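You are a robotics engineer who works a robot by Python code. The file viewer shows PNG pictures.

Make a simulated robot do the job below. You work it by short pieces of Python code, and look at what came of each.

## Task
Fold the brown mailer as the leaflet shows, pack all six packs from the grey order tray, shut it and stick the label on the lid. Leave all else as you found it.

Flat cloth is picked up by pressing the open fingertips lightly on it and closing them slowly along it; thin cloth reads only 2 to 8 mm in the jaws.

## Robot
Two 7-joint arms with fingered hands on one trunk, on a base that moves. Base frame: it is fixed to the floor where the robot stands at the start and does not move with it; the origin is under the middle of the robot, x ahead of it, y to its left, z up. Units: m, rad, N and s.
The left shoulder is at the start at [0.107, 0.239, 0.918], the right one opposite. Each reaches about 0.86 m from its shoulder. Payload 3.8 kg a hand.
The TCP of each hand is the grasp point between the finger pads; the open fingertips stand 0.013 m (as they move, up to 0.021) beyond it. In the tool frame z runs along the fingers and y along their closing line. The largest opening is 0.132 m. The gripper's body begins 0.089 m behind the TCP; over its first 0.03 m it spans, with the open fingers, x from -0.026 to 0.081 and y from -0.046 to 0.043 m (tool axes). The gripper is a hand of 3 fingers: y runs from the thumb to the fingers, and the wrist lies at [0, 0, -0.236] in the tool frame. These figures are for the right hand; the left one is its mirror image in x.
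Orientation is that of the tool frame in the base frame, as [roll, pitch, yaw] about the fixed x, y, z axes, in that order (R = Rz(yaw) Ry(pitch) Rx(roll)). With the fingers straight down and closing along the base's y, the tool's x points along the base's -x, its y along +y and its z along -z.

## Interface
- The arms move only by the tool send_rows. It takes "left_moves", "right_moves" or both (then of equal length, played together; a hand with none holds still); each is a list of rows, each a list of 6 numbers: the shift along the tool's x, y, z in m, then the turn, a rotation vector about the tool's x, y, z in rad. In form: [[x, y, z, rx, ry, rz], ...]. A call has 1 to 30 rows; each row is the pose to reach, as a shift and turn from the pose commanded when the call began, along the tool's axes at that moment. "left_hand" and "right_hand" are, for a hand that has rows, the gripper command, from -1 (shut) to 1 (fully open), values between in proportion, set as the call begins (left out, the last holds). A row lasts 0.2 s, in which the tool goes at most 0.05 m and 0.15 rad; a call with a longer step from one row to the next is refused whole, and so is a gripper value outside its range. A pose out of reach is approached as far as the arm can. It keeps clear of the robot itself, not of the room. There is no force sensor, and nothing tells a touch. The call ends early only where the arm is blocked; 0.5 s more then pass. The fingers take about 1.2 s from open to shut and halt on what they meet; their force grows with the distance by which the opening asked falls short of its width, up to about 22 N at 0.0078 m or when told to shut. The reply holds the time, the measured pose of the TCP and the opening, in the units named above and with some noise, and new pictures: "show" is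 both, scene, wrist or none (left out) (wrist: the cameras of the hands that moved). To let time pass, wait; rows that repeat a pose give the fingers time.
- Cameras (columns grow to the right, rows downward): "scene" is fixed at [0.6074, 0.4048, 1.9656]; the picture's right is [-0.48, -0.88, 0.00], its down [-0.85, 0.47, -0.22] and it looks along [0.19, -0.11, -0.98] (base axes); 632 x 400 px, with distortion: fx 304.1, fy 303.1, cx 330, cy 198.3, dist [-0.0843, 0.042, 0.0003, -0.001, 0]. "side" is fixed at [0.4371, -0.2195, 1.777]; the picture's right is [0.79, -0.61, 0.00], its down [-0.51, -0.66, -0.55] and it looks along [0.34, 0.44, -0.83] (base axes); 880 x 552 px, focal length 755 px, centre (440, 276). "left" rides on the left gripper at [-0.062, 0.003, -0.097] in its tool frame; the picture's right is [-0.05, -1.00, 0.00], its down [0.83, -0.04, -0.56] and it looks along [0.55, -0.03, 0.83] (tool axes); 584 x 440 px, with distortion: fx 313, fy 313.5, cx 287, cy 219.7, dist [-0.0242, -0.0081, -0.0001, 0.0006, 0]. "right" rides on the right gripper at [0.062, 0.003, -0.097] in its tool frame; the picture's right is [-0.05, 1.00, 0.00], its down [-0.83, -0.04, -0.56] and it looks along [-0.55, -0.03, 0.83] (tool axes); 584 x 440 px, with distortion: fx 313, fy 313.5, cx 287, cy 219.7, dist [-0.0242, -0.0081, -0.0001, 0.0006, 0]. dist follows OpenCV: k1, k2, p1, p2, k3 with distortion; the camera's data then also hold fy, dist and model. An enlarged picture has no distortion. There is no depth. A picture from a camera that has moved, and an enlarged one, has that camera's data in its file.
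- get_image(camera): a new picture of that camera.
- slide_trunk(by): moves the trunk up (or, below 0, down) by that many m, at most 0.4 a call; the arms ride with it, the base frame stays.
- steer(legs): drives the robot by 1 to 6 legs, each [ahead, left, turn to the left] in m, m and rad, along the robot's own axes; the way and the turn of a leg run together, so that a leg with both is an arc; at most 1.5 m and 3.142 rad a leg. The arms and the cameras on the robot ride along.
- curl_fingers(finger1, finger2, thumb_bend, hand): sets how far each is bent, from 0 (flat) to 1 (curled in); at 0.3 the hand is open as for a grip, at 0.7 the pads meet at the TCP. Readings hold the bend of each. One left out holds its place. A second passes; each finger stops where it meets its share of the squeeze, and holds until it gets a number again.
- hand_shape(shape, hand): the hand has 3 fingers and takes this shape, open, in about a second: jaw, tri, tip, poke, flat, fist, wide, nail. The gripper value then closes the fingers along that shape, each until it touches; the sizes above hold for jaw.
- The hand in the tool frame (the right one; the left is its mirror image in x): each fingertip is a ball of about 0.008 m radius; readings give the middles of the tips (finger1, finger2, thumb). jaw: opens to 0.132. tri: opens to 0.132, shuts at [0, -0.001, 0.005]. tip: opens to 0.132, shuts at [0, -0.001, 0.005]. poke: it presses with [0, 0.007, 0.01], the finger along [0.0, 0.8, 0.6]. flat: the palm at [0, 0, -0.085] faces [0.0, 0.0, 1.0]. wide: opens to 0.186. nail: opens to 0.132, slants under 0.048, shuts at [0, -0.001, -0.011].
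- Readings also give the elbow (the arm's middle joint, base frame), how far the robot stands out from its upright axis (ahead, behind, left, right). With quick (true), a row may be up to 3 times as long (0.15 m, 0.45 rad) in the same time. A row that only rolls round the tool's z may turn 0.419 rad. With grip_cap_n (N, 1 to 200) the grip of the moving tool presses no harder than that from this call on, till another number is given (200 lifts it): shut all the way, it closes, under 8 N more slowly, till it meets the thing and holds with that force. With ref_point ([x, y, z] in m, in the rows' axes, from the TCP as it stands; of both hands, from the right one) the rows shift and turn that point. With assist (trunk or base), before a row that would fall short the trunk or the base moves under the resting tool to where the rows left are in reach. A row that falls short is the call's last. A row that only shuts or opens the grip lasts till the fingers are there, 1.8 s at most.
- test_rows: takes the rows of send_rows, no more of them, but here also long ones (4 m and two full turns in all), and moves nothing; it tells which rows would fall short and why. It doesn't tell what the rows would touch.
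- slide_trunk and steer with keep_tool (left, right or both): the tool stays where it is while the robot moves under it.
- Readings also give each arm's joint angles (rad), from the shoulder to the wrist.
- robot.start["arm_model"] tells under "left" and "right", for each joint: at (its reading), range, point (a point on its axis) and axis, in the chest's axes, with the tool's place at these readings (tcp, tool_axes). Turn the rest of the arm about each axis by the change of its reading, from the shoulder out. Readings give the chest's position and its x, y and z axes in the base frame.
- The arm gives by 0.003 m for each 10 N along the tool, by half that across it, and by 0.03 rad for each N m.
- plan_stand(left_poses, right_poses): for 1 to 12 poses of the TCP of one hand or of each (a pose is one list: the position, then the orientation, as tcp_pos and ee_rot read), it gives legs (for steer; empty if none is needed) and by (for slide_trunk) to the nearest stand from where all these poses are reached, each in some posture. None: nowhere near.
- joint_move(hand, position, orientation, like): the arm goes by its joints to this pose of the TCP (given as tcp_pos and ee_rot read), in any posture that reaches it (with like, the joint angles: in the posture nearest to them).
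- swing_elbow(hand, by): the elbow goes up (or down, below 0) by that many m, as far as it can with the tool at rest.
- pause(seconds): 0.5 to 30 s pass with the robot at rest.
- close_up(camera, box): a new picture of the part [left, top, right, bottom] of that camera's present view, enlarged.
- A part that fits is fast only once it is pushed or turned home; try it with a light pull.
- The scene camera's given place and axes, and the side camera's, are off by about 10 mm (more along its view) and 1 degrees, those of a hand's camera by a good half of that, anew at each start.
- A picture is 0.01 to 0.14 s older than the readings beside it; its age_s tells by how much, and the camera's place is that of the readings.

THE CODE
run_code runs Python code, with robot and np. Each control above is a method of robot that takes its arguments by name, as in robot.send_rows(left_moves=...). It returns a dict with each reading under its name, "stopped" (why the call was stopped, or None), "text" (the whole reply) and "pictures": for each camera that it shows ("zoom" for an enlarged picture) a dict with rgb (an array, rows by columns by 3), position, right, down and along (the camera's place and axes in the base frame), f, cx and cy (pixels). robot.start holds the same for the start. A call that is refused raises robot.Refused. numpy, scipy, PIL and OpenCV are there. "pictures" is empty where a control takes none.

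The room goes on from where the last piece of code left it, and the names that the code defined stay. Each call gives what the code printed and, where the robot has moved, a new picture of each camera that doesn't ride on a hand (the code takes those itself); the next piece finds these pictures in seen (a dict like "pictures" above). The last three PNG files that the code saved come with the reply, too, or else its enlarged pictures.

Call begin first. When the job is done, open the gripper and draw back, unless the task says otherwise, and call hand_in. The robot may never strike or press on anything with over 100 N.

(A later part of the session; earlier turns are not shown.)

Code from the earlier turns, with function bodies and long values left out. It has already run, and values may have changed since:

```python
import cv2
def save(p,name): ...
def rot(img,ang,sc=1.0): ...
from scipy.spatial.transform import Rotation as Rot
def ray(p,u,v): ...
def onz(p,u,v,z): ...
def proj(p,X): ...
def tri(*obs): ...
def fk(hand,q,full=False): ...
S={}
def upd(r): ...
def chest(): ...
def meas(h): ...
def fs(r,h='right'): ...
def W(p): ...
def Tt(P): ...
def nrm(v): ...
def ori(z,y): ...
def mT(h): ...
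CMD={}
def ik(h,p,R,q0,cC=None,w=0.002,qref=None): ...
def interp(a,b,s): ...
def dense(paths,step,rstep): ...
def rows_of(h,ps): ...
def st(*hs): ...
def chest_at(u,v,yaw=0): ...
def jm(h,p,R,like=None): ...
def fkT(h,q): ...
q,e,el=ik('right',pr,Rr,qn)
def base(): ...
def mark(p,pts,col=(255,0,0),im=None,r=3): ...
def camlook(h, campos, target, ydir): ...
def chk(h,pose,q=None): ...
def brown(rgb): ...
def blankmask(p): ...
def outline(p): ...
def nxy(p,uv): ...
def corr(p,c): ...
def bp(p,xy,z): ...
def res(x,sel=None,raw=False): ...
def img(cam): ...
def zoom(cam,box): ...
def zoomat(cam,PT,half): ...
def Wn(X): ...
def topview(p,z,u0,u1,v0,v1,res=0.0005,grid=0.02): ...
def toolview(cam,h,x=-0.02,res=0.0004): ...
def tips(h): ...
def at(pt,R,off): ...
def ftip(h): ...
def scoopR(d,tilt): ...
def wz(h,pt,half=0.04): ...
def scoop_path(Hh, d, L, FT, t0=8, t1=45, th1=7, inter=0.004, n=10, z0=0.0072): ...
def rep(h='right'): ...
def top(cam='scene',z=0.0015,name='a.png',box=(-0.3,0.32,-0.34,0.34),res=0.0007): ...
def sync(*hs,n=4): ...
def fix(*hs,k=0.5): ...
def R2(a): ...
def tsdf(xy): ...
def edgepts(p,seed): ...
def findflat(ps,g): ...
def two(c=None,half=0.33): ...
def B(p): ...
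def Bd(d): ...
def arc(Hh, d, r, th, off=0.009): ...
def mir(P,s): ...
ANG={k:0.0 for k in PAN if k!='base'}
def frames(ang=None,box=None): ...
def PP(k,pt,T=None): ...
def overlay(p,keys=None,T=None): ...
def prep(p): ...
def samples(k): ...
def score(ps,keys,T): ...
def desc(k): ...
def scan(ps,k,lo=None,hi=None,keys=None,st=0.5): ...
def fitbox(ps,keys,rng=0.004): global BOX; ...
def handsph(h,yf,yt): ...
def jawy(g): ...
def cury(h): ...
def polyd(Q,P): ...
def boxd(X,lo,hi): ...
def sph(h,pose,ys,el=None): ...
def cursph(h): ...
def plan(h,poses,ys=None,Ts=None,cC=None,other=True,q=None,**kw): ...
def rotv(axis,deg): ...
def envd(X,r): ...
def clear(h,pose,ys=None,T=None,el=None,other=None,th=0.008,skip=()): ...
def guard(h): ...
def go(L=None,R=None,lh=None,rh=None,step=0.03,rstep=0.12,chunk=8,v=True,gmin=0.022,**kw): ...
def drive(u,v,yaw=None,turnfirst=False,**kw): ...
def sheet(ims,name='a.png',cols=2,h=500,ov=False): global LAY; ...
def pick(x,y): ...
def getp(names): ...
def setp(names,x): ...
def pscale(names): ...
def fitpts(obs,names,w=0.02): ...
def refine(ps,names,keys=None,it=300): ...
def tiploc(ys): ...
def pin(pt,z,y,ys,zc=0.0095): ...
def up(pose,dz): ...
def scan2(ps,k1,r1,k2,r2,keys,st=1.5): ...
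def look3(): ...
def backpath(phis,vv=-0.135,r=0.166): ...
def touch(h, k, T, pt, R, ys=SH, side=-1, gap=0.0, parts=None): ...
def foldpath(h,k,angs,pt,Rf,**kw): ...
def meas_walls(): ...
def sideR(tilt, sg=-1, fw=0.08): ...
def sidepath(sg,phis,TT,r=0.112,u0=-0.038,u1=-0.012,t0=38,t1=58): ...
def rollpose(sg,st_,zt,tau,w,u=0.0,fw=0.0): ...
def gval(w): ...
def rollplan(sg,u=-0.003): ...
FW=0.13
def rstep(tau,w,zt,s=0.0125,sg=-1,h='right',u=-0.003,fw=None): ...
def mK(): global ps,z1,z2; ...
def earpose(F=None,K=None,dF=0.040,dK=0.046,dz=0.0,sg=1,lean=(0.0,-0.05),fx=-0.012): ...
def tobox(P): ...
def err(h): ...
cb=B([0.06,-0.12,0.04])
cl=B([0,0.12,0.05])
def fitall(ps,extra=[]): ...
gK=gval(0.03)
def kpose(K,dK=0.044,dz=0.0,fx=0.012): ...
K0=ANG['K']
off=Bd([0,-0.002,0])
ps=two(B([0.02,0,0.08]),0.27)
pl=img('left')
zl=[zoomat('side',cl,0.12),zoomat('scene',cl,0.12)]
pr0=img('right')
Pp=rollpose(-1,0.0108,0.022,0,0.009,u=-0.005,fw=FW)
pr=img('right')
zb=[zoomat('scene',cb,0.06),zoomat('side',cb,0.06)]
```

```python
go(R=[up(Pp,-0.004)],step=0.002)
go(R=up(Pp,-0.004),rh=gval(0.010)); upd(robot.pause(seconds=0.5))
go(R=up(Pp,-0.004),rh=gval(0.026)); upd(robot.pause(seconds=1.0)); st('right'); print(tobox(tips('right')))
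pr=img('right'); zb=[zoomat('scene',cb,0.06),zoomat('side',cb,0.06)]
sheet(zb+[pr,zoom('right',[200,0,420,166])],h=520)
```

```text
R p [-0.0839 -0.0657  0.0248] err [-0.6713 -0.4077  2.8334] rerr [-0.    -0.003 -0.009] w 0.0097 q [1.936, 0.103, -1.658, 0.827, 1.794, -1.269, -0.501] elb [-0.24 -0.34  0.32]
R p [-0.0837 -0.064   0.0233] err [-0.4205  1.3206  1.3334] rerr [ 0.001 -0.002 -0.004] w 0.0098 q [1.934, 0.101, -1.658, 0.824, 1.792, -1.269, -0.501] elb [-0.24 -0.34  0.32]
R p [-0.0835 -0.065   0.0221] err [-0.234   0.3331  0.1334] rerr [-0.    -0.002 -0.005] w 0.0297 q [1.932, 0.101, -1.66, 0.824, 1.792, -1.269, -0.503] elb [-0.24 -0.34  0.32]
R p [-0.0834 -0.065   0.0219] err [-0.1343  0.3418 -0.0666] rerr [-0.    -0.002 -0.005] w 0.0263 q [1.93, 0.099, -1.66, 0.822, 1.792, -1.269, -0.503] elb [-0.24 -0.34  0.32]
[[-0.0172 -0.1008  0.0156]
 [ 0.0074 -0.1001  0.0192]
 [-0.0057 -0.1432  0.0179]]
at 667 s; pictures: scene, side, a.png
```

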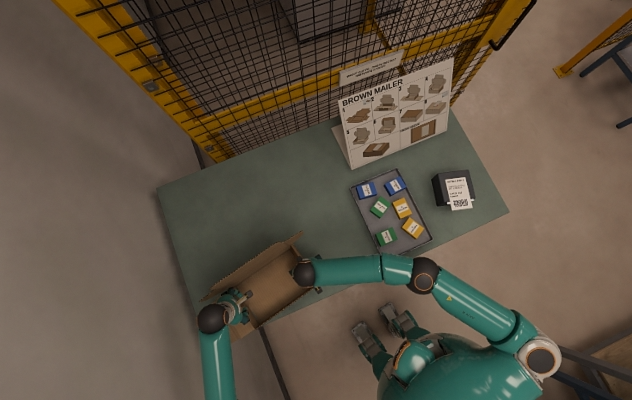

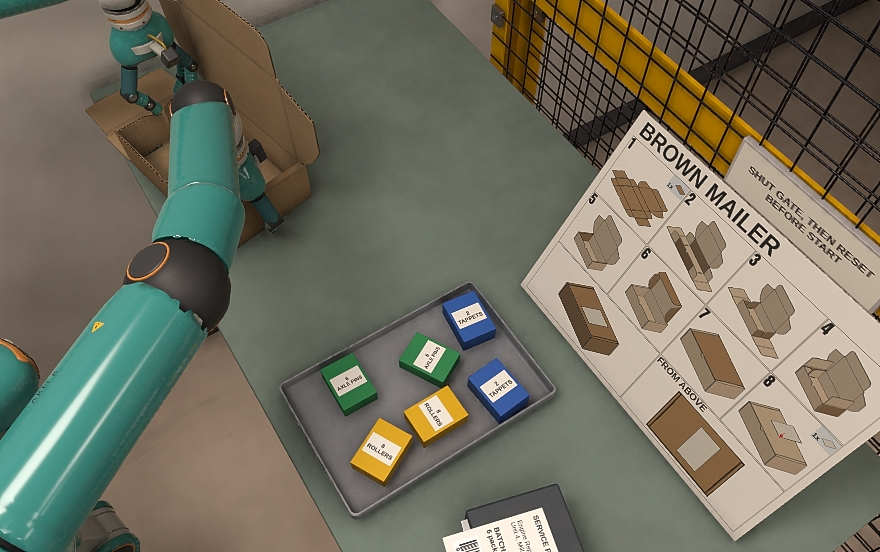

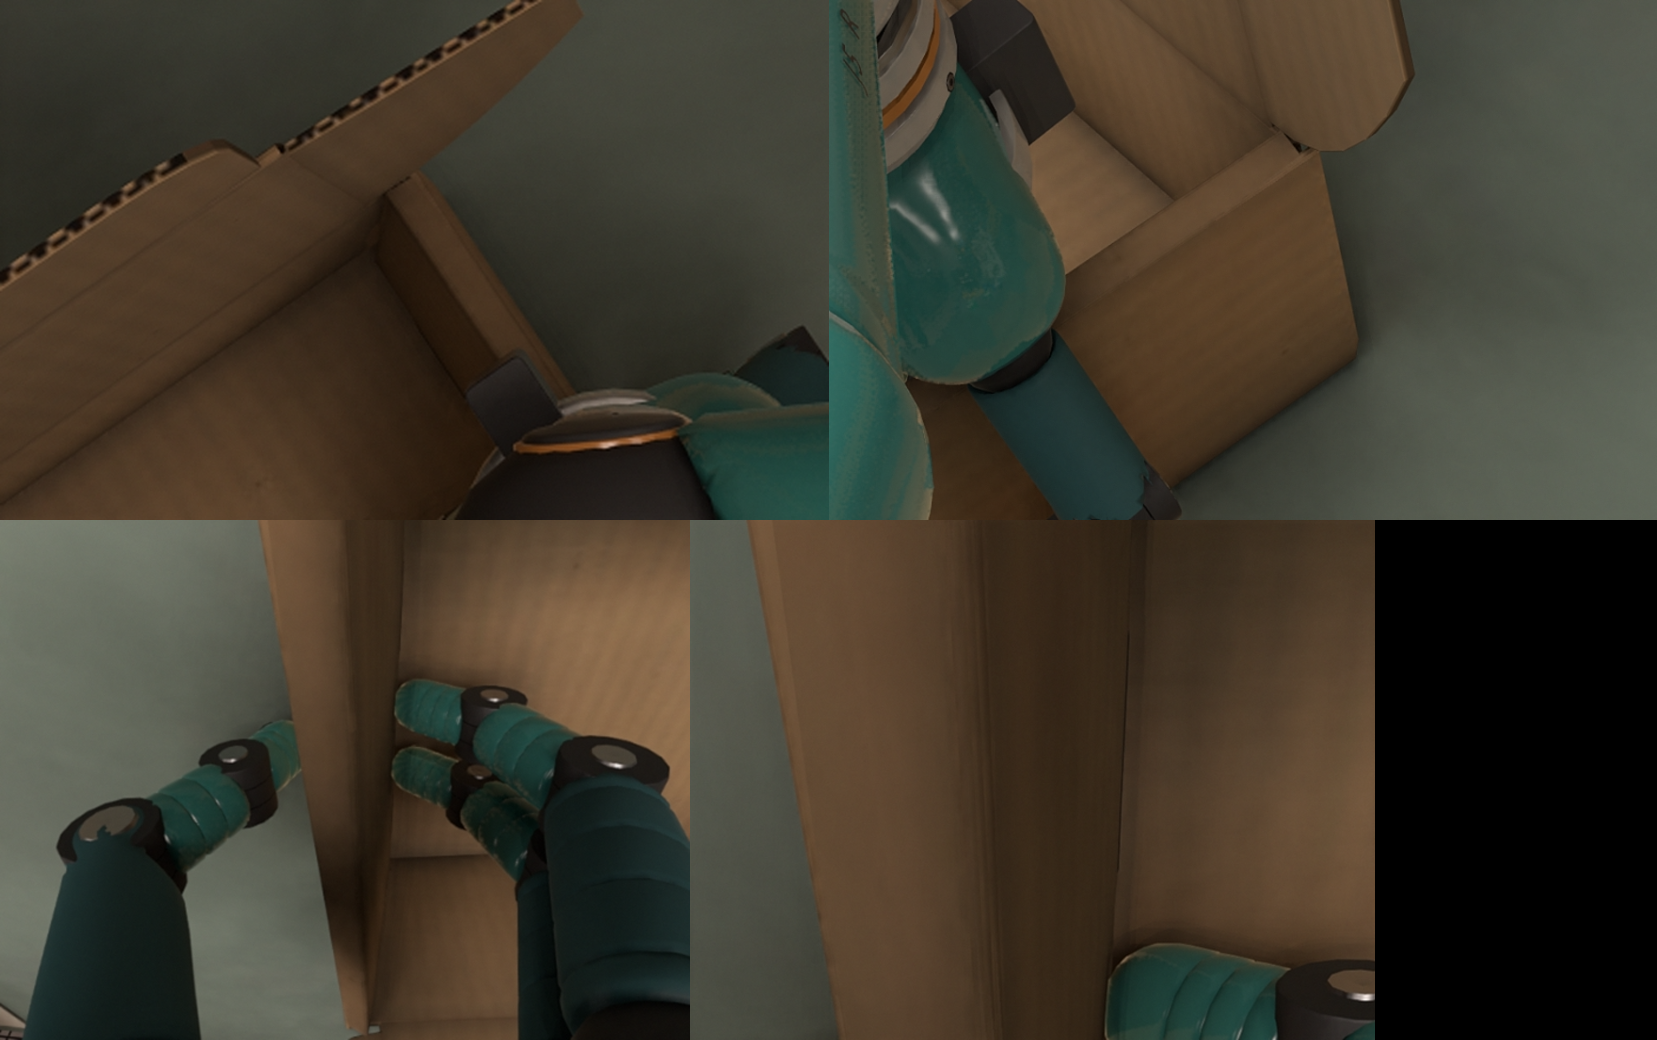

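```python
a=zoom('side',[555,195,645,285]); b=zoom('side',[610,255,700,345]); 
def rot(p,ang):
    im=p['rgb']; h,w=im.shape[:2]; M=cv2.getRotationMatrix2D((w/2,h/2),ang,1); return cv2.warpAffine(im,M,(w,h),flags=cv2.INTER_CUBIC)
sheet([rot(a,35),rot(b,35)],h=800)
print([ (j['range']) for j in robot.start['arm_model']['left']['joints']] if 'joints' in robot.start['arm_model']['left'] else robot.start['arm_model']['left'])
for yaw in (0,-45,-90,-120,-135):
    R=Rot.from_euler('z',yaw,degrees=True).as_matrix()@ori(Bd([0,0,-1]),Bd([1,0,0]))
    q=plan('left',[(B([0,0.03,0.13]),R)],ys=jawy(-0.9),q=None if yaw==0 else q)
```

```text
{'at': [1.14563, 2.33385, 0.22759, 1.81811, -0.64664, 2.00992, -0.89326], 'range': [[-1.15192, 2.96706], [-0.40143, 2.56563], [-2.56563, 2.56563], [0.03491, 2.51327], [-2.86234, 2.86234], [-2.00713, 2.00713], [-3.00197, 3.00197]], 'point': [[0.02, 0.1739, 0.0], [0.0386, 0.2394, 0.0114], [-0.0008, 0.3168, 0.054], [-0.0861, 0.486, 0.18], [-0.0666, 0.4522, 0.2717], [-0.0037, 0.3374, 0.4261], [0.0292, 0.3374, 0.382]], 'axis': [[0.0, -0.9553, -0.2955], [0.4125, -0.2692, 0.8703], [0.4069, -0.8003, -0.4404], [0.8871, 0.4612, -0.0185], [-0.3109, 0.5674, -0.7625], [0.5024, 0.7791, 0.3749], [-0.598, 0.0, 0.8015]], 'slides': [False, False, False, False, False, False, False], 'tcp': [0.1376, 0.3374, 0.2366], 'tool_axes': [[-0.8015, -0.0001, -0.598], [0.0, 1.0, -0.0001], [0.598, 0.0, -0.8015]]}
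0 [-0.108  0.084  0.13 ] q [ 1.5  1.1 -1.   1.4  1.6 -1.8  0.7]  el [-0.38  0.2   0.31] {}
0 [-0.108  0.084  0.13 ] q [ 1.5  1.1 -1.   1.4  1.6 -1.8 -0.1]  el [-0.38  0.2   0.31] {}
0 [-0.108  0.084  0.13 ] q [ 1.5  1.1 -1.   1.4  1.6 -1.8 -0.9]  el [-0.38  0.2   0.31] {}
0 [-0.108  0.084  0.13 ] q [ 1.5  1.1 -1.   1.4  1.6 -1.8 -1.4]  el [-0.38  0.2   0.31] {}
0 [-0.108  0.084  0.13 ] q [ 1.5  1.1 -1.   1.4  1.6 -1.8 -1.6]  el [-0.38  0.2   0.31] {}
at 667 s; pictures: none, as the robot has not moved
```

```python
import os
sheet([rot(a,35),rot(b,35)],name='leaf.png',h=800); print(os.getcwd(), os.path.getsize('leaf.png'))
```

```text
/workdir/runs/start0 1574057
at 667 s; pictures: none, as the robot has not moved
```

View /workdir/runs/start0/leaf.png

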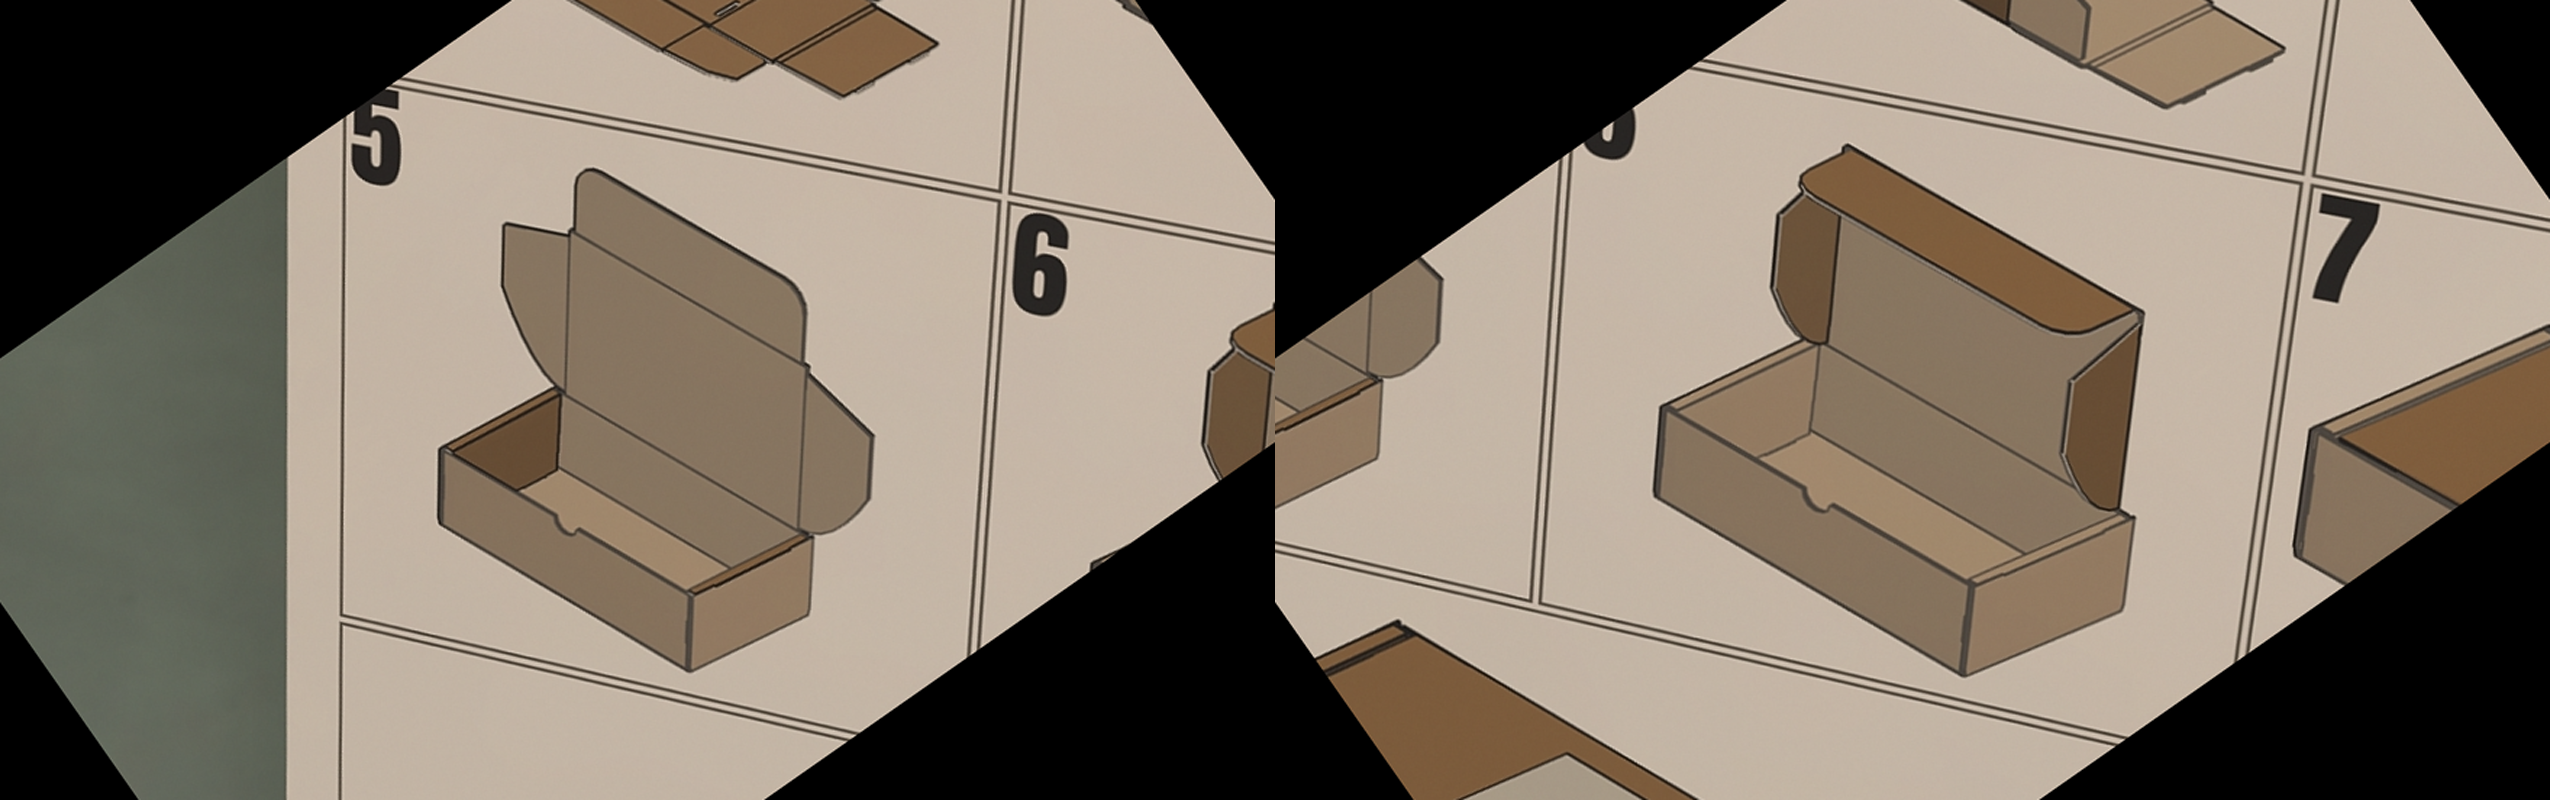

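```python
gP=0.3
Pn=pin(B([-0.002,0.028,0]),Bd([0.0,-0.06,-1]),Bd([-1,0,0]),jawy(gP))
Lc=CMD['left']
R0=Lc[1]
path=[up(Lc,0.04),(B([-0.02,0.075,0.135]),R0)]
for yaw in (-45,-90,-135,-178):
    path.append((B([-0.025,0.06,0.135]),Rot.from_euler('z',yaw,degrees=True).as_matrix()@ori(Bd([0.08,0,-1]),Bd([1,0,0])) if False else Rot.from_euler('z',yaw,degrees=True).as_matrix()@ori(Bd([0,0,-1]),Bd([1,0,0]))))
path2=[up(Pn,0.10),up(Pn,0.05),up(Pn,0.0)]
q=plan('left',[p for p in dense({'left':path},0.05,0.3)['left']],ys=jawy(gK))
plan('left',path2,ys=jawy(gP),q=q)
```

```text
0 [-0.114  0.17   0.121] q [ 1.4  1.2 -0.9  1.3  1.6 -1.7  0.5]  el [-0.41  0.23  0.31] {}
1 [-0.125  0.147  0.128] q [ 1.4  1.2 -0.9  1.5  1.6 -1.7  0.6]  el [-0.42  0.23  0.31] {}
2 [-0.137  0.124  0.135] q [ 1.4  1.3 -0.9  1.5  1.6 -1.7  0.7]  el [-0.42  0.23  0.31] {}
3 [-0.138  0.119  0.135] q [ 1.4  1.2 -0.9  1.5  1.6 -1.7  0.4]  el [-0.42  0.23  0.31] {}
4 [-0.138  0.114  0.135] q [ 1.4  1.2 -0.9  1.6  1.6 -1.7  0.2]  el [-0.41  0.23  0.31] {}
5 [-0.139  0.109  0.135] q [ 1.5  1.2 -0.9  1.6  1.6 -1.8 -0.1]  el [-0.41  0.22  0.31] {}
6 [-0.139  0.109  0.135] q [ 1.5  1.2 -0.9  1.6  1.6 -1.8 -0.3]  el [-0.41  0.22  0.31] {}
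7 [-0.139  0.109  0.135] q [ 1.5  1.2 -0.9  1.6  1.6 -1.8 -0.6]  el [-0.41  0.22  0.31] {}
8 [-0.139  0.109  0.135] q [ 1.5  1.2 -0.9  1.6  1.6 -1.8 -0.9]  el [-0.41  0.22  0.31] {}
9 [-0.139  0.109  0.135] q [ 1.5  1.2 -0.9  1.6  1.6 -1.8 -1.1]  el [-0.41  0.22  0.31] {}
10 [-0.139  0.109  0.135] q [ 1.5  1.2 -0.9  1.6  1.6 -1.8 -1.4]  el [-0.41  0.22  0.31] {}
11 [-0.139  0.109  0.135] q [ 1.5  1.2 -0.9  1.6  1.6 -1.8 -1.6]  el [-0.41  0.22  0.31] {}
12 [-0.139  0.109  0.135] q [ 1.5  1.2 -0.9  1.6  1.6 -1.8 -1.9]  el [-0.41  0.22  0.31] {}
13 [-0.139  0.109  0.135] q [ 1.4  1.2 -0.9  1.6  1.6 -1.8 -2.1]  el [-0.41  0.22  0.31] {}
14 [-0.139  0.109  0.135] q [ 1.4  1.2 -0.9  1.6  1.6 -1.8 -2.4]  el [-0.41  0.22  0.31] {}
0 [-0.11   0.082  0.114] q [ 1.5  1.1 -0.9  1.4  1.6 -1.7 -2.5]  el [-0.38  0.21  0.3 ] {}
1 [-0.11   0.082  0.064] q [ 1.4  1.1 -1.   1.5  1.5 -1.6 -2.5]  el [-0.39  0.21  0.27] {}
2 [-0.11   0.082  0.014] q [ 1.3  1.  -1.   1.4  1.5 -1.6 -2.5]  el [-0.39  0.21  0.25] {'ftip>table': 1, 'ttip>table': 1, 'ftip>base': 0, 'ttip>base': -1}
at 667 s; pictures: none, as the robot has not moved
```

```python
go(L=up(Lc,0.012),step=0.004)
go(L=path,step=0.03,rstep=0.14)
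go(L=path2[0],lh=gP)
ps=two(B([0.02,0,0.08]),0.27); fitall(ps)
Pn=pin(B([-0.002,0.028,0]),Bd([0.0,-0.06,-1]),Bd([-1,0,0]),jawy(gP))
go(L=[up(Pn,0.05),up(Pn,0.01)],step=0.02); go(L=up(Pn,-0.003),step=0.005)
pl=img('left'); 
zt=[zoomat('left',B([s*0.0415,-0.115,0.004]),0.03) for s in(-1,1)]
sheet([pl]+zt+[img('right')],h=600)
```

```text
L p [-0.1112  0.1711  0.0931] err [ 2.6487  1.4948 -0.1848] rerr [ 0.001 -0.002 -0.004] w 0.0287 q [1.384, 1.206, -0.956, 1.347, 1.559, -1.639, 0.473] elb [-0.41  0.23  0.3 ]
L p [-0.1385  0.1099  0.1344] err [ 0.5247  1.0847 -0.6   ] rerr [-0.002 -0.005 -0.004] w 0.0287 q [1.443, 1.201, -0.918, 1.552, 1.592, -1.772, -2.405] elb [-0.41  0.22  0.31]
L p [-0.109   0.0824  0.1125] err [ 1.0374  0.3455 -1.859 ] rerr [-0.001  0.002 -0.001] w 0.0833 q [1.445, 1.091, -0.929, 1.433, 1.583, -1.737, -2.459] elb [-0.38  0.2   0.3 ]
K 88.5 q 19.3/6.5; F 90.0 q 13.2/4.1; {'u': -0.1025, 'v': 0.0544, 'yaw': 0.2086, 'F': 90.4407, 'K': 88.5474, 'lid': 1.3788} 62.1
L p [-0.1089  0.0817  0.025 ] err [1.3844 0.3809 0.641 ] rerr [0.002 0.    0.   ] w 0.0859 q [1.325, 1.059, -0.991, 1.45, 1.508, -1.576, -2.454] elb [-0.39  0.21  0.26]
L p [-0.109   0.0829  0.0156] err [1.2802 1.5764 4.241 ] rerr [ 0.002 -0.005 -0.   ] w 0.0866 q [1.309, 1.049, -0.997, 1.436, 1.492, -1.555, -2.464] elb [-0.39  0.21  0.25]
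at 679 s; pictures: scene, side, a.png
```

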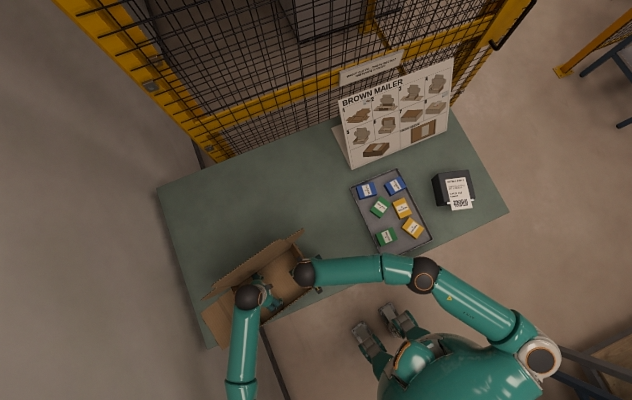

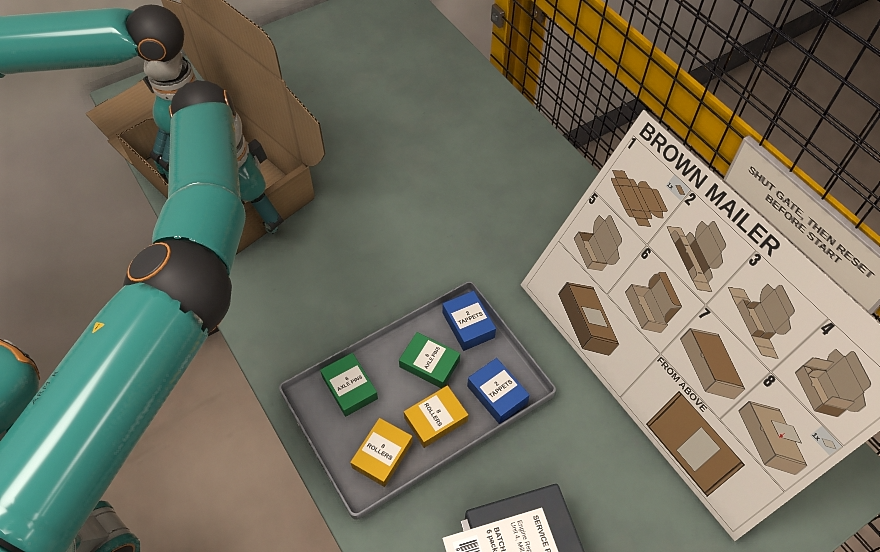

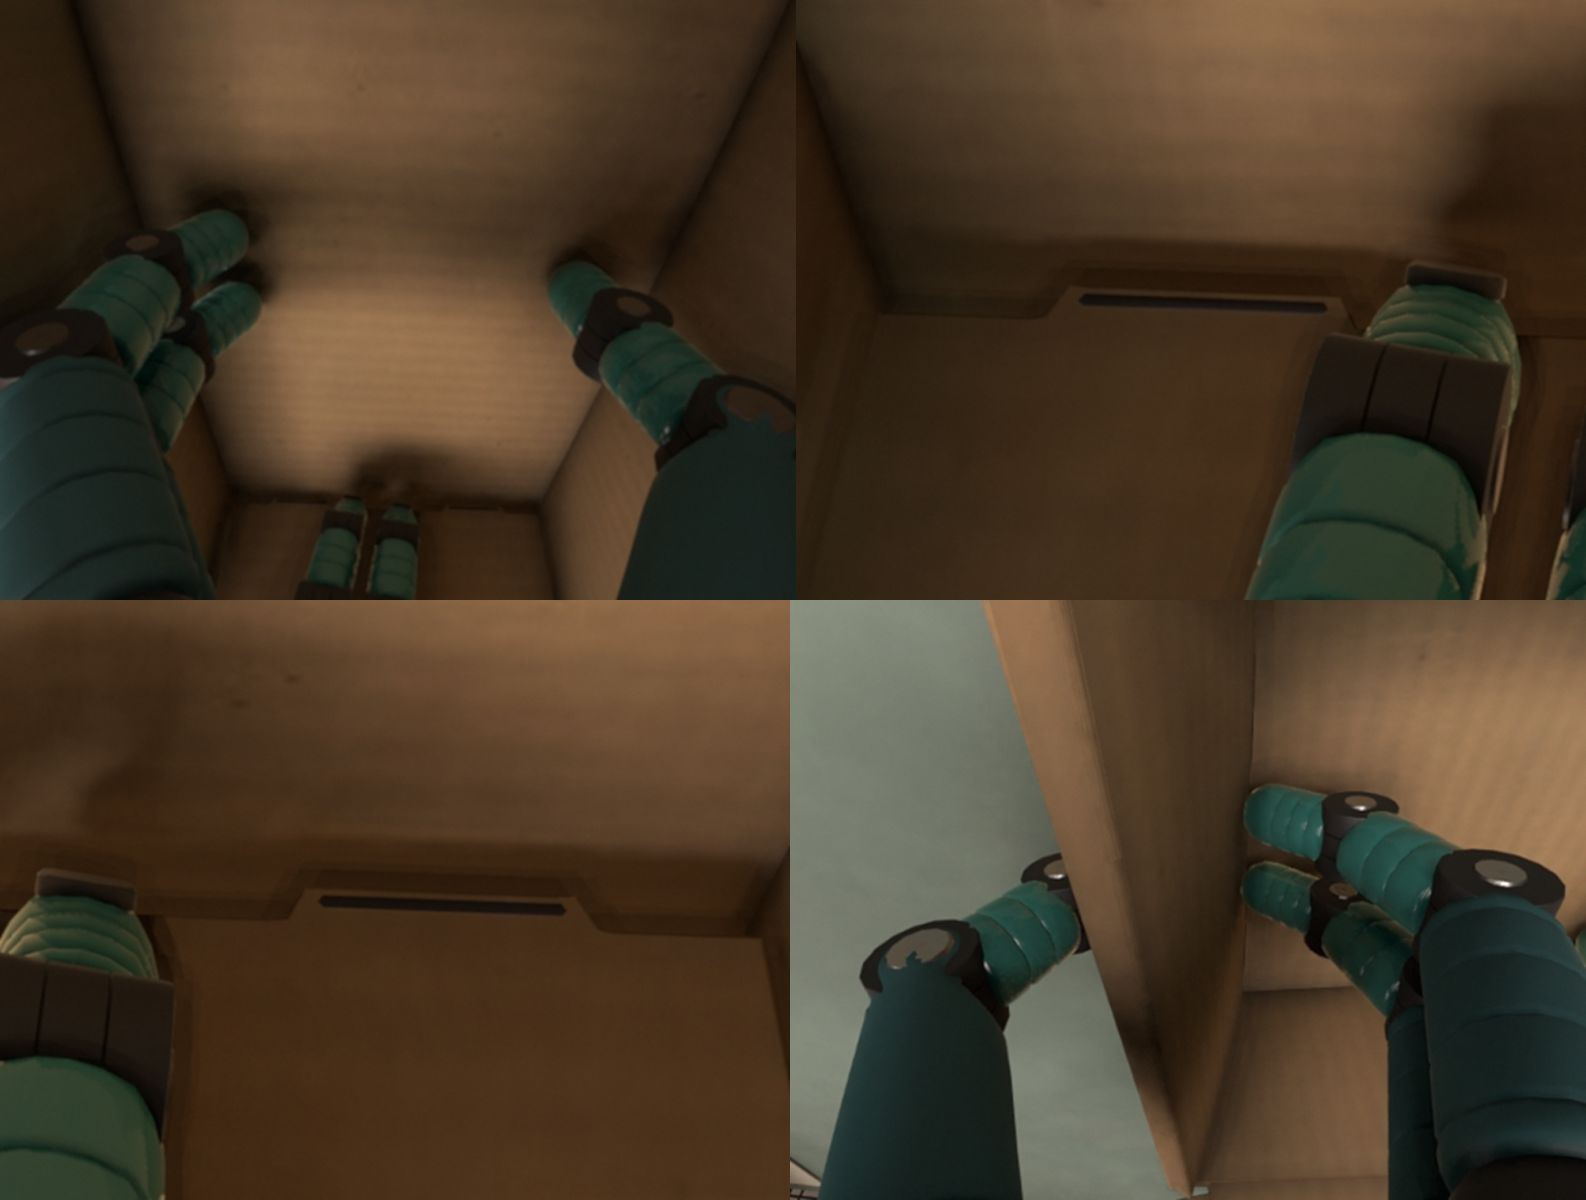

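```python
ps=two(B([0.02,0,0.08]),0.27); fitall(ps); print(tobox(tips('right')))
def tabs(cam='left',sg=-1): return [zoomat(cam,B([s*0.0415,sg*0.117,0.003]),0.022) for s in(-1,1)]
def bright(p,g=1.8): return np.clip(p['rgb'].astype(float)*g,0,255).astype(np.uint8)
out=[]
for w in (0.022,0.015):
    rstep(0,w,0.021,s=0.0108,u=-0.003); out+= [bright(t) for t in tabs()]
Pp=rollpose(-1,0.0108,0.021,0,0.009,u=-0.003,fw=FW)
go(R=Pp,rh=-1); upd(robot.pause(seconds=0.8)); st('right'); print(tobox(tips('right')))
out+= [bright(t) for t in tabs()]
sheet(out,h=450)
```

```text
K 88.5 q 20.3/8.0; F 90.5 q 13.0/3.5; {'u': -0.1011, 'v': 0.0464, 'yaw': 0.2087, 'F': 90.483, 'K': 89.4001, 'lid': 0.1749} 77.1
[[-0.0176 -0.0922  0.0153]
 [ 0.007  -0.0917  0.0189]
 [-0.0054 -0.1354  0.0178]]
R p [-0.0799 -0.0688  0.0228] err [ 0.7003 -1.6394 -2.1666] rerr [-0.002 -0.001 -0.001] w 0.0207 q [1.934, 0.112, -1.656, 0.827, 1.791, -1.272, -0.518] elb [-0.23 -0.34  0.32]
R p [-0.0797 -0.0731  0.0247] err [ 0.1497 -2.5164 -0.2666] rerr [-0.001 -0.002 -0.003] w 0.0146 q [1.936, 0.129, -1.656, 0.857, 1.787, -1.269, -0.504] elb [-0.23 -0.34  0.32]
R p [-0.08   -0.0728  0.0243] err [-0.6971  0.7    -0.6666] rerr [0.001 0.    0.   ] w 0.012 q [1.934, 0.136, -1.655, 0.866, 1.785, -1.267, -0.504] elb [-0.23 -0.35  0.32]
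R p [-0.0794 -0.0738  0.0246] err [-0.1121 -0.2528 -0.3666] rerr [ 0.001 -0.002 -0.002] w 0.0114 q [1.934, 0.138, -1.655, 0.864, 1.785, -1.267, -0.506] elb [-0.23 -0.35  0.32]
[[-0.0153 -0.1105  0.0202]
 [ 0.0083 -0.1107  0.0232]
 [-0.0026 -0.132   0.0223]]
at 682 s; pictures: scene, side, a.png
```

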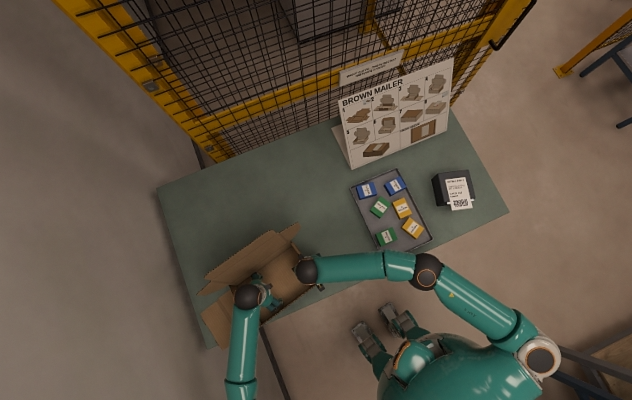

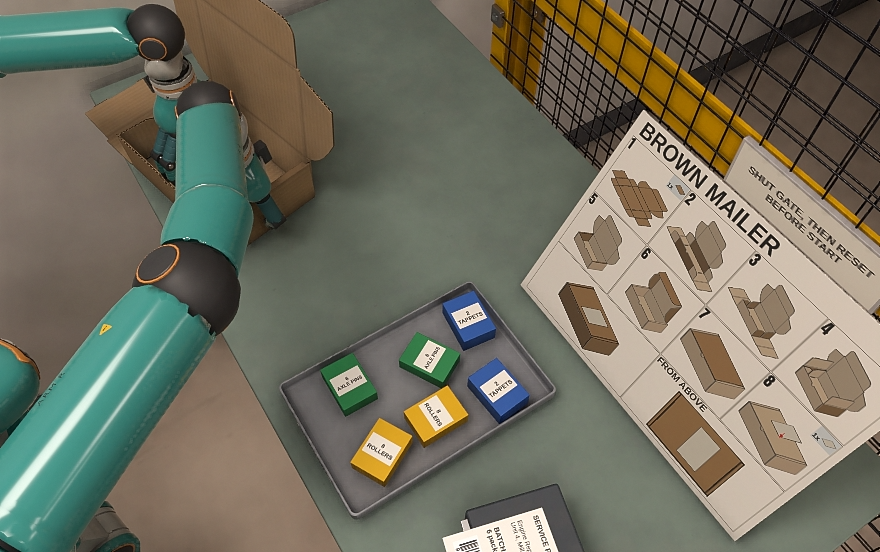

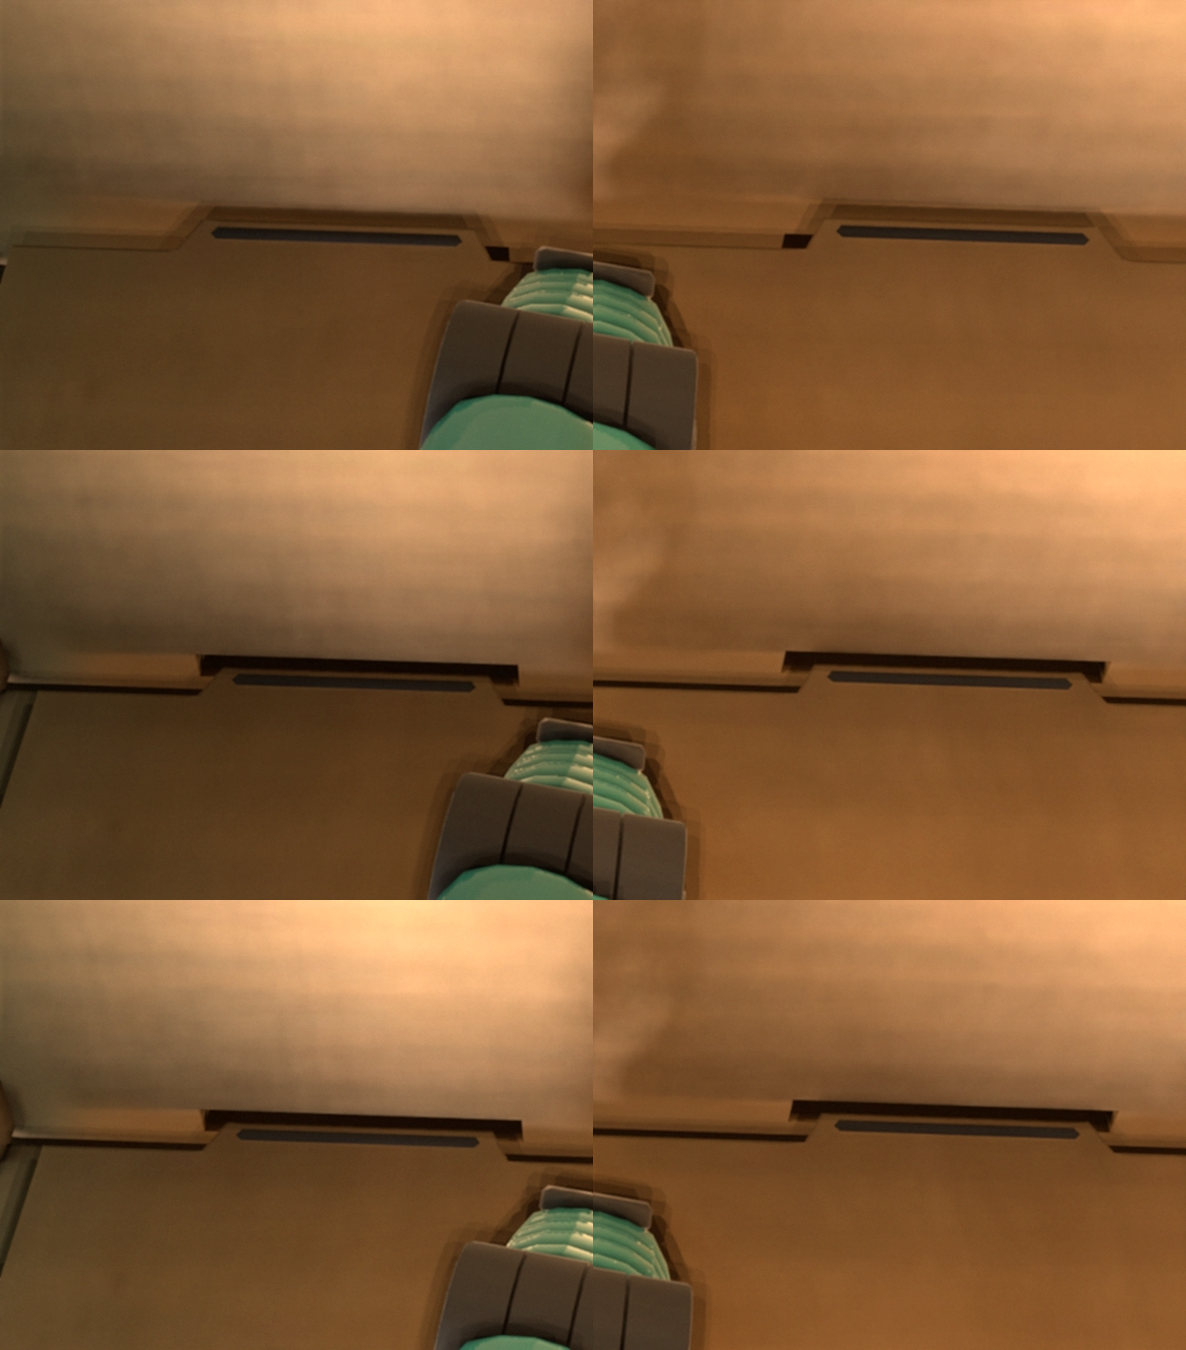

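```python
out=[]
go(R=Pp,rh=gval(0.008))
for dz in (-0.003,-0.006,-0.009):
    go(R=up(Pp,dz),step=0.0015); out+=[bright(t) for t in tabs()]; print(tobox(tips('right')))
sheet(out,h=450)
```

```text
R p [-0.0795 -0.0738  0.0245] err [-0.2117 -0.2615 -0.4666] rerr [ 0.001  0.    -0.002] w 0.0101 q [1.934, 0.136, -1.655, 0.864, 1.785, -1.267, -0.506] elb [-0.23 -0.35  0.32]
R p [-0.0799 -0.0738  0.0235] err [-0.6102 -0.2963  1.5334] rerr [ 0.001 -0.004 -0.005] w 0.011 q [1.932, 0.138, -1.655, 0.871, 1.78, -1.264, -0.497] elb [-0.23 -0.35  0.32]
[[-0.0158 -0.1109  0.0179]
 [ 0.0083 -0.1104  0.021 ]
 [-0.0039 -0.1329  0.0207]]
R p [-0.0797 -0.0735  0.0231] err [-0.437   0.02    4.1334] rerr [ 0.001 -0.004 -0.005] w 0.0098 q [1.93, 0.134, -1.655, 0.862, 1.78, -1.264, -0.503] elb [-0.23 -0.35  0.32]
[[-0.0154 -0.1106  0.0188]
 [ 0.0086 -0.1102  0.0206]
 [-0.0036 -0.1326  0.0203]]
R p [-0.0795 -0.0726  0.0187] err [-0.2164  0.9427  2.7334] rerr [ 0.001 -0.004 -0.005] w 0.0097 q [1.925, 0.133, -1.656, 0.864, 1.775, -1.26, -0.499] elb [-0.23 -0.35  0.32]
[[-0.0152 -0.1098  0.0137]
 [ 0.009  -0.1093  0.0162]
 [-0.0031 -0.1323  0.0142]]
at 685 s; pictures: scene, side, a.png
```

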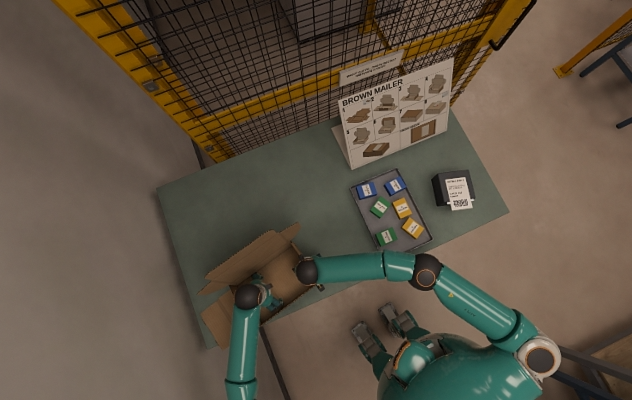

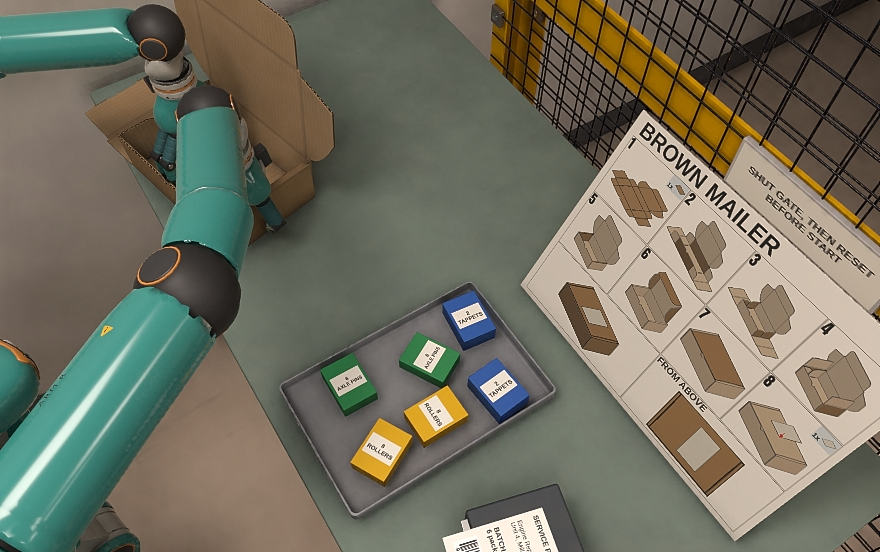

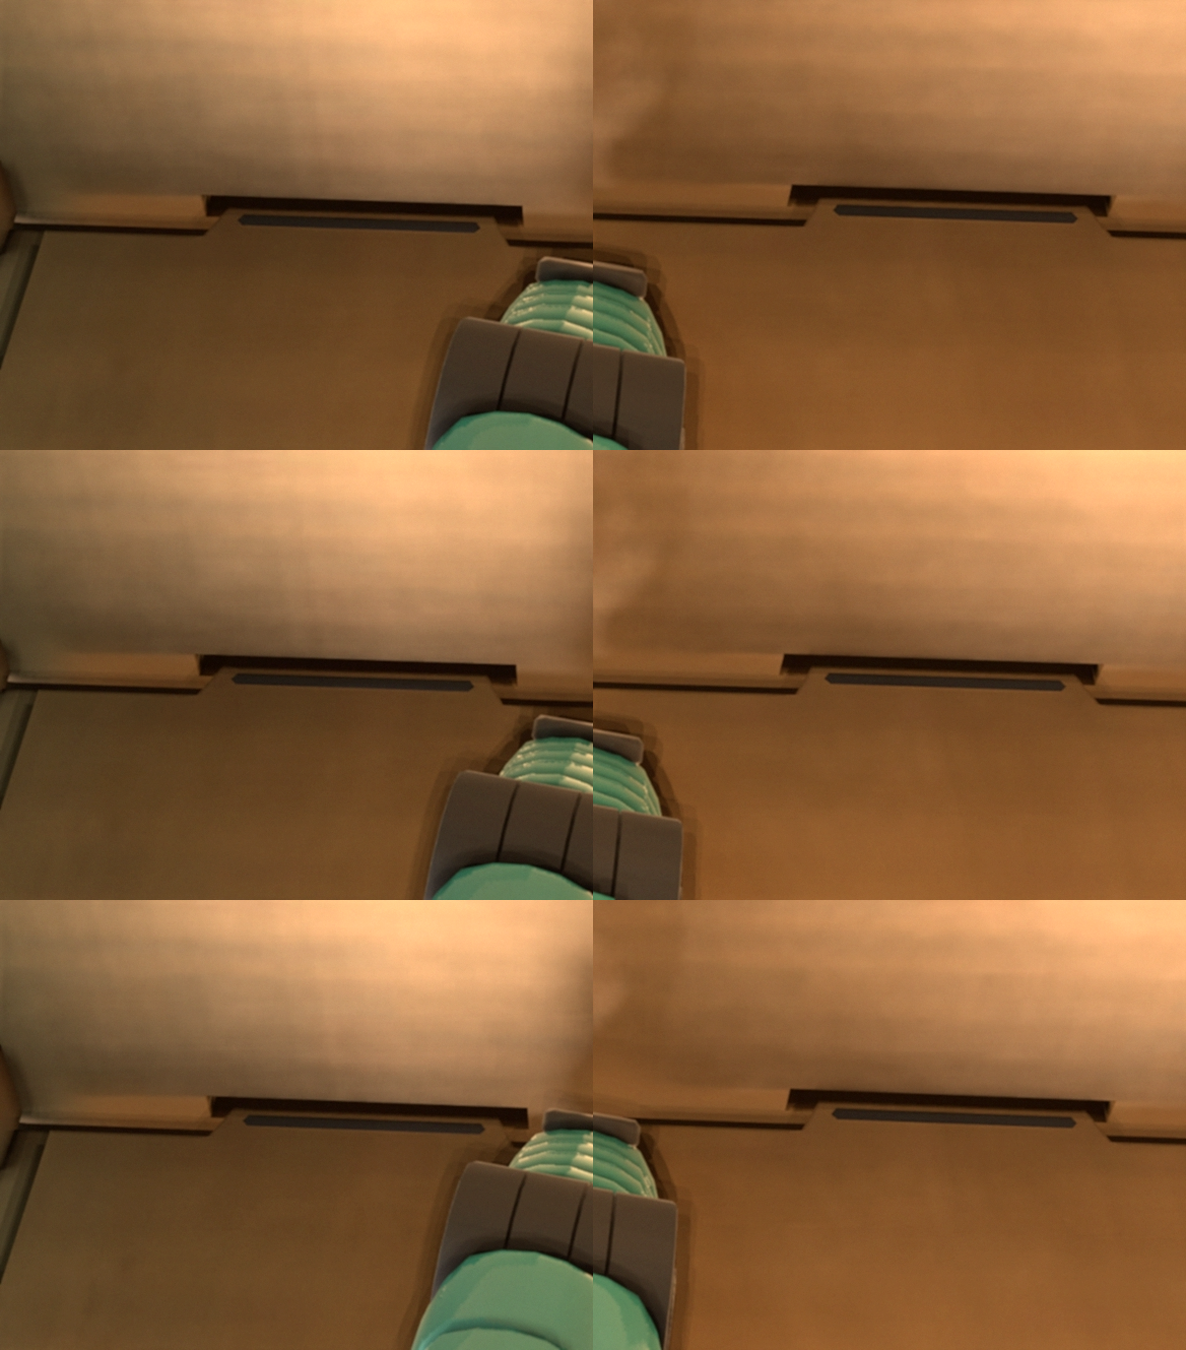

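```python
ps=two(B([0.02,0,0.08]),0.27); fitall(ps)
ANG.update(SR=90,TR=65,IR=117)
def toppose(tilt,w,ut,dz=0.0,sg=-1,vv=0.1205):
    # hand points toward side sg, y=-u (thumb at the back, fingers in front); lower finger and thumb level on the roll's top
    a=np.radians(tilt); R=ori(Bd([0,sg*np.sin(a),-np.cos(a)]),Bd([-1,0,0])); ys=jawy(gval(w)); t=tiploc(ys)
    for i in range(4):
        W_=t@R.T; lo=np.argmin(W_[:2,2]); dzz=W_[lo,2]-W_[2,2]; R=Rot.from_rotvec(Bd([0,1,0])*(-dzz/(ys[0]-ys[1]))).as_matrix()@R
    W_=t@R.T; 
    return at(B([ut,sg*vv,0.0775+0.008+dz]),R,t[2])
Rp=rollpose(-1,0.0108,0.036,6,0.0135,u=0.0,fw=0.05)
oth=sph('right',Rp,jawy(gval(0.0135)),np.array(ik('right',Rp[0],Rp[1],np.array(S['right_joint angles']),None)[2]))
plan('right',[Rp],ys=jawy(gval(0.0135)),skip=('IR','SR','eFR','eKR','TR'),other=False)
for tilt in (55,65,72):
  for w in (0.07,0.085):
    P=toppose(tilt,w,(w+0.017)/2-0.006); print(tilt,w,tobox(P[0]+tiploc(jawy(gval(w)))@P[1].T).round(3).tolist())
    plan('left',[P],ys=jawy(gval(w)),other=oth,skip=('TR',))
```

```text
K 83.0 q 30.8/12.1; F 92.0 q 13.6/4.4; {'u': -0.0994, 'v': 0.0477, 'yaw': 0.219, 'F': 90.0794, 'K': 83.2805, 'lid': 0.7183} 80.2
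0 [-0.073 -0.07   0.042] q [ 1.9  0.2 -1.6  0.8  1.9 -1.3 -0.6]  el [-0.23 -0.35  0.32] {}
55 0.07 [[-0.048, -0.128, 0.105], [-0.05, -0.114, 0.085], [0.038, -0.12, 0.085]]
0 [-0.08  -0.068  0.093] q [ 1.1  0.9 -0.6  1.4  2.  -1.3 -2.6]  el [-0.39  0.19  0.18] {'ttip>eKR': 3, 'ftip>SR': 6, 'ttip>SR': 2, 'ftip>IR': 0, 'ttip>IR': -1, 'tD>IR': 6, 'fM>other': 1, 'fD>other': 2}
55 0.085 [[-0.056, -0.128, 0.105], [-0.058, -0.114, 0.085], [0.045, -0.12, 0.085]]
0 [-0.08  -0.068  0.093] q [ 1.1  0.9 -0.6  1.4  2.  -1.3 -2.6]  el [-0.4   0.19  0.18] {'ttip>eKR': 3, 'ftip>SR': 6, 'ttip>SR': 2, 'ftip>IR': 0, 'ttip>IR': -1, 'tD>IR': 6, 'fM>other': 0, 'fD>other': 0}
65 0.07 [[-0.047, -0.126, 0.107], [-0.05, -0.116, 0.085], [0.038, -0.12, 0.085]]
0 [-0.08  -0.068  0.093] q [ 1.   0.8 -0.5  1.3  2.1 -1.3 -2.7]  el [-0.41  0.18  0.15] {'ttip>eKR': 3, 'ftip>SR': 5, 'ttip>SR': 2, 'ftip>IR': 0, 'ttip>IR': -1, 'fD>IR': 7, 'tD>IR': 5, 'fM>other': 4, 'fD>other': 4, 'tM>other': 8}
65 0.085 [[-0.055, -0.126, 0.107], [-0.058, -0.116, 0.085], [0.045, -0.12, 0.085]]
0 [-0.08  -0.068  0.093] q [ 1.   0.8 -0.5  1.3  2.1 -1.3 -2.7]  el [-0.41  0.19  0.15] {'ftip>eFR': 8, 'ttip>eKR': 3, 'ftip>SR': 5, 'ttip>SR': 2, 'ftip>IR': 0, 'ttip>IR': -1, 'fD>IR': 7, 'tD>IR': 5, 'ftip>other': 8, 'fM>other': 4, 'fD>other': 2}
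72 0.07 [[-0.047, -0.125, 0.108], [-0.05, -0.118, 0.085], [0.038, -0.12, 0.085]]
0 [-0.08  -0.067  0.093] q [ 0.9  0.8 -0.4  1.3  2.1 -1.3 -2.7]  el [-0.42  0.18  0.13] {'ftip>eFR': 8, 'ttip>eKR': 3, 'ftip>SR': 4, 'ttip>SR': 2, 'ftip>IR': -1, 'ttip>IR': -1, 'fD>IR': 6, 'tD>IR': 4, 'fM>other': 7, 'fD>other': 5, 'tM>other': 7, 'tD>other': 8}
72 0.085 [[-0.055, -0.125, 0.108], [-0.058, -0.118, 0.085], [0.045, -0.12, 0.085]]
0 [-0.08  -0.068  0.093] q [ 0.9  0.8 -0.4  1.3  2.1 -1.3 -2.7]  el [-0.42  0.18  0.13] {'ftip>eFR': 7, 'ttip>eKR': 3, 'ftip>SR': 4, 'ttip>SR': 2, 'ftip>IR': -1, 'ttip>IR': -1, 'fD>IR': 6, 'tD>IR': 4, 'ftip>other': 7, 'fM>other': 7, 'fD>other': 4}
at 685 s; pictures: 979_zoom.png, 980_zoom.png
```

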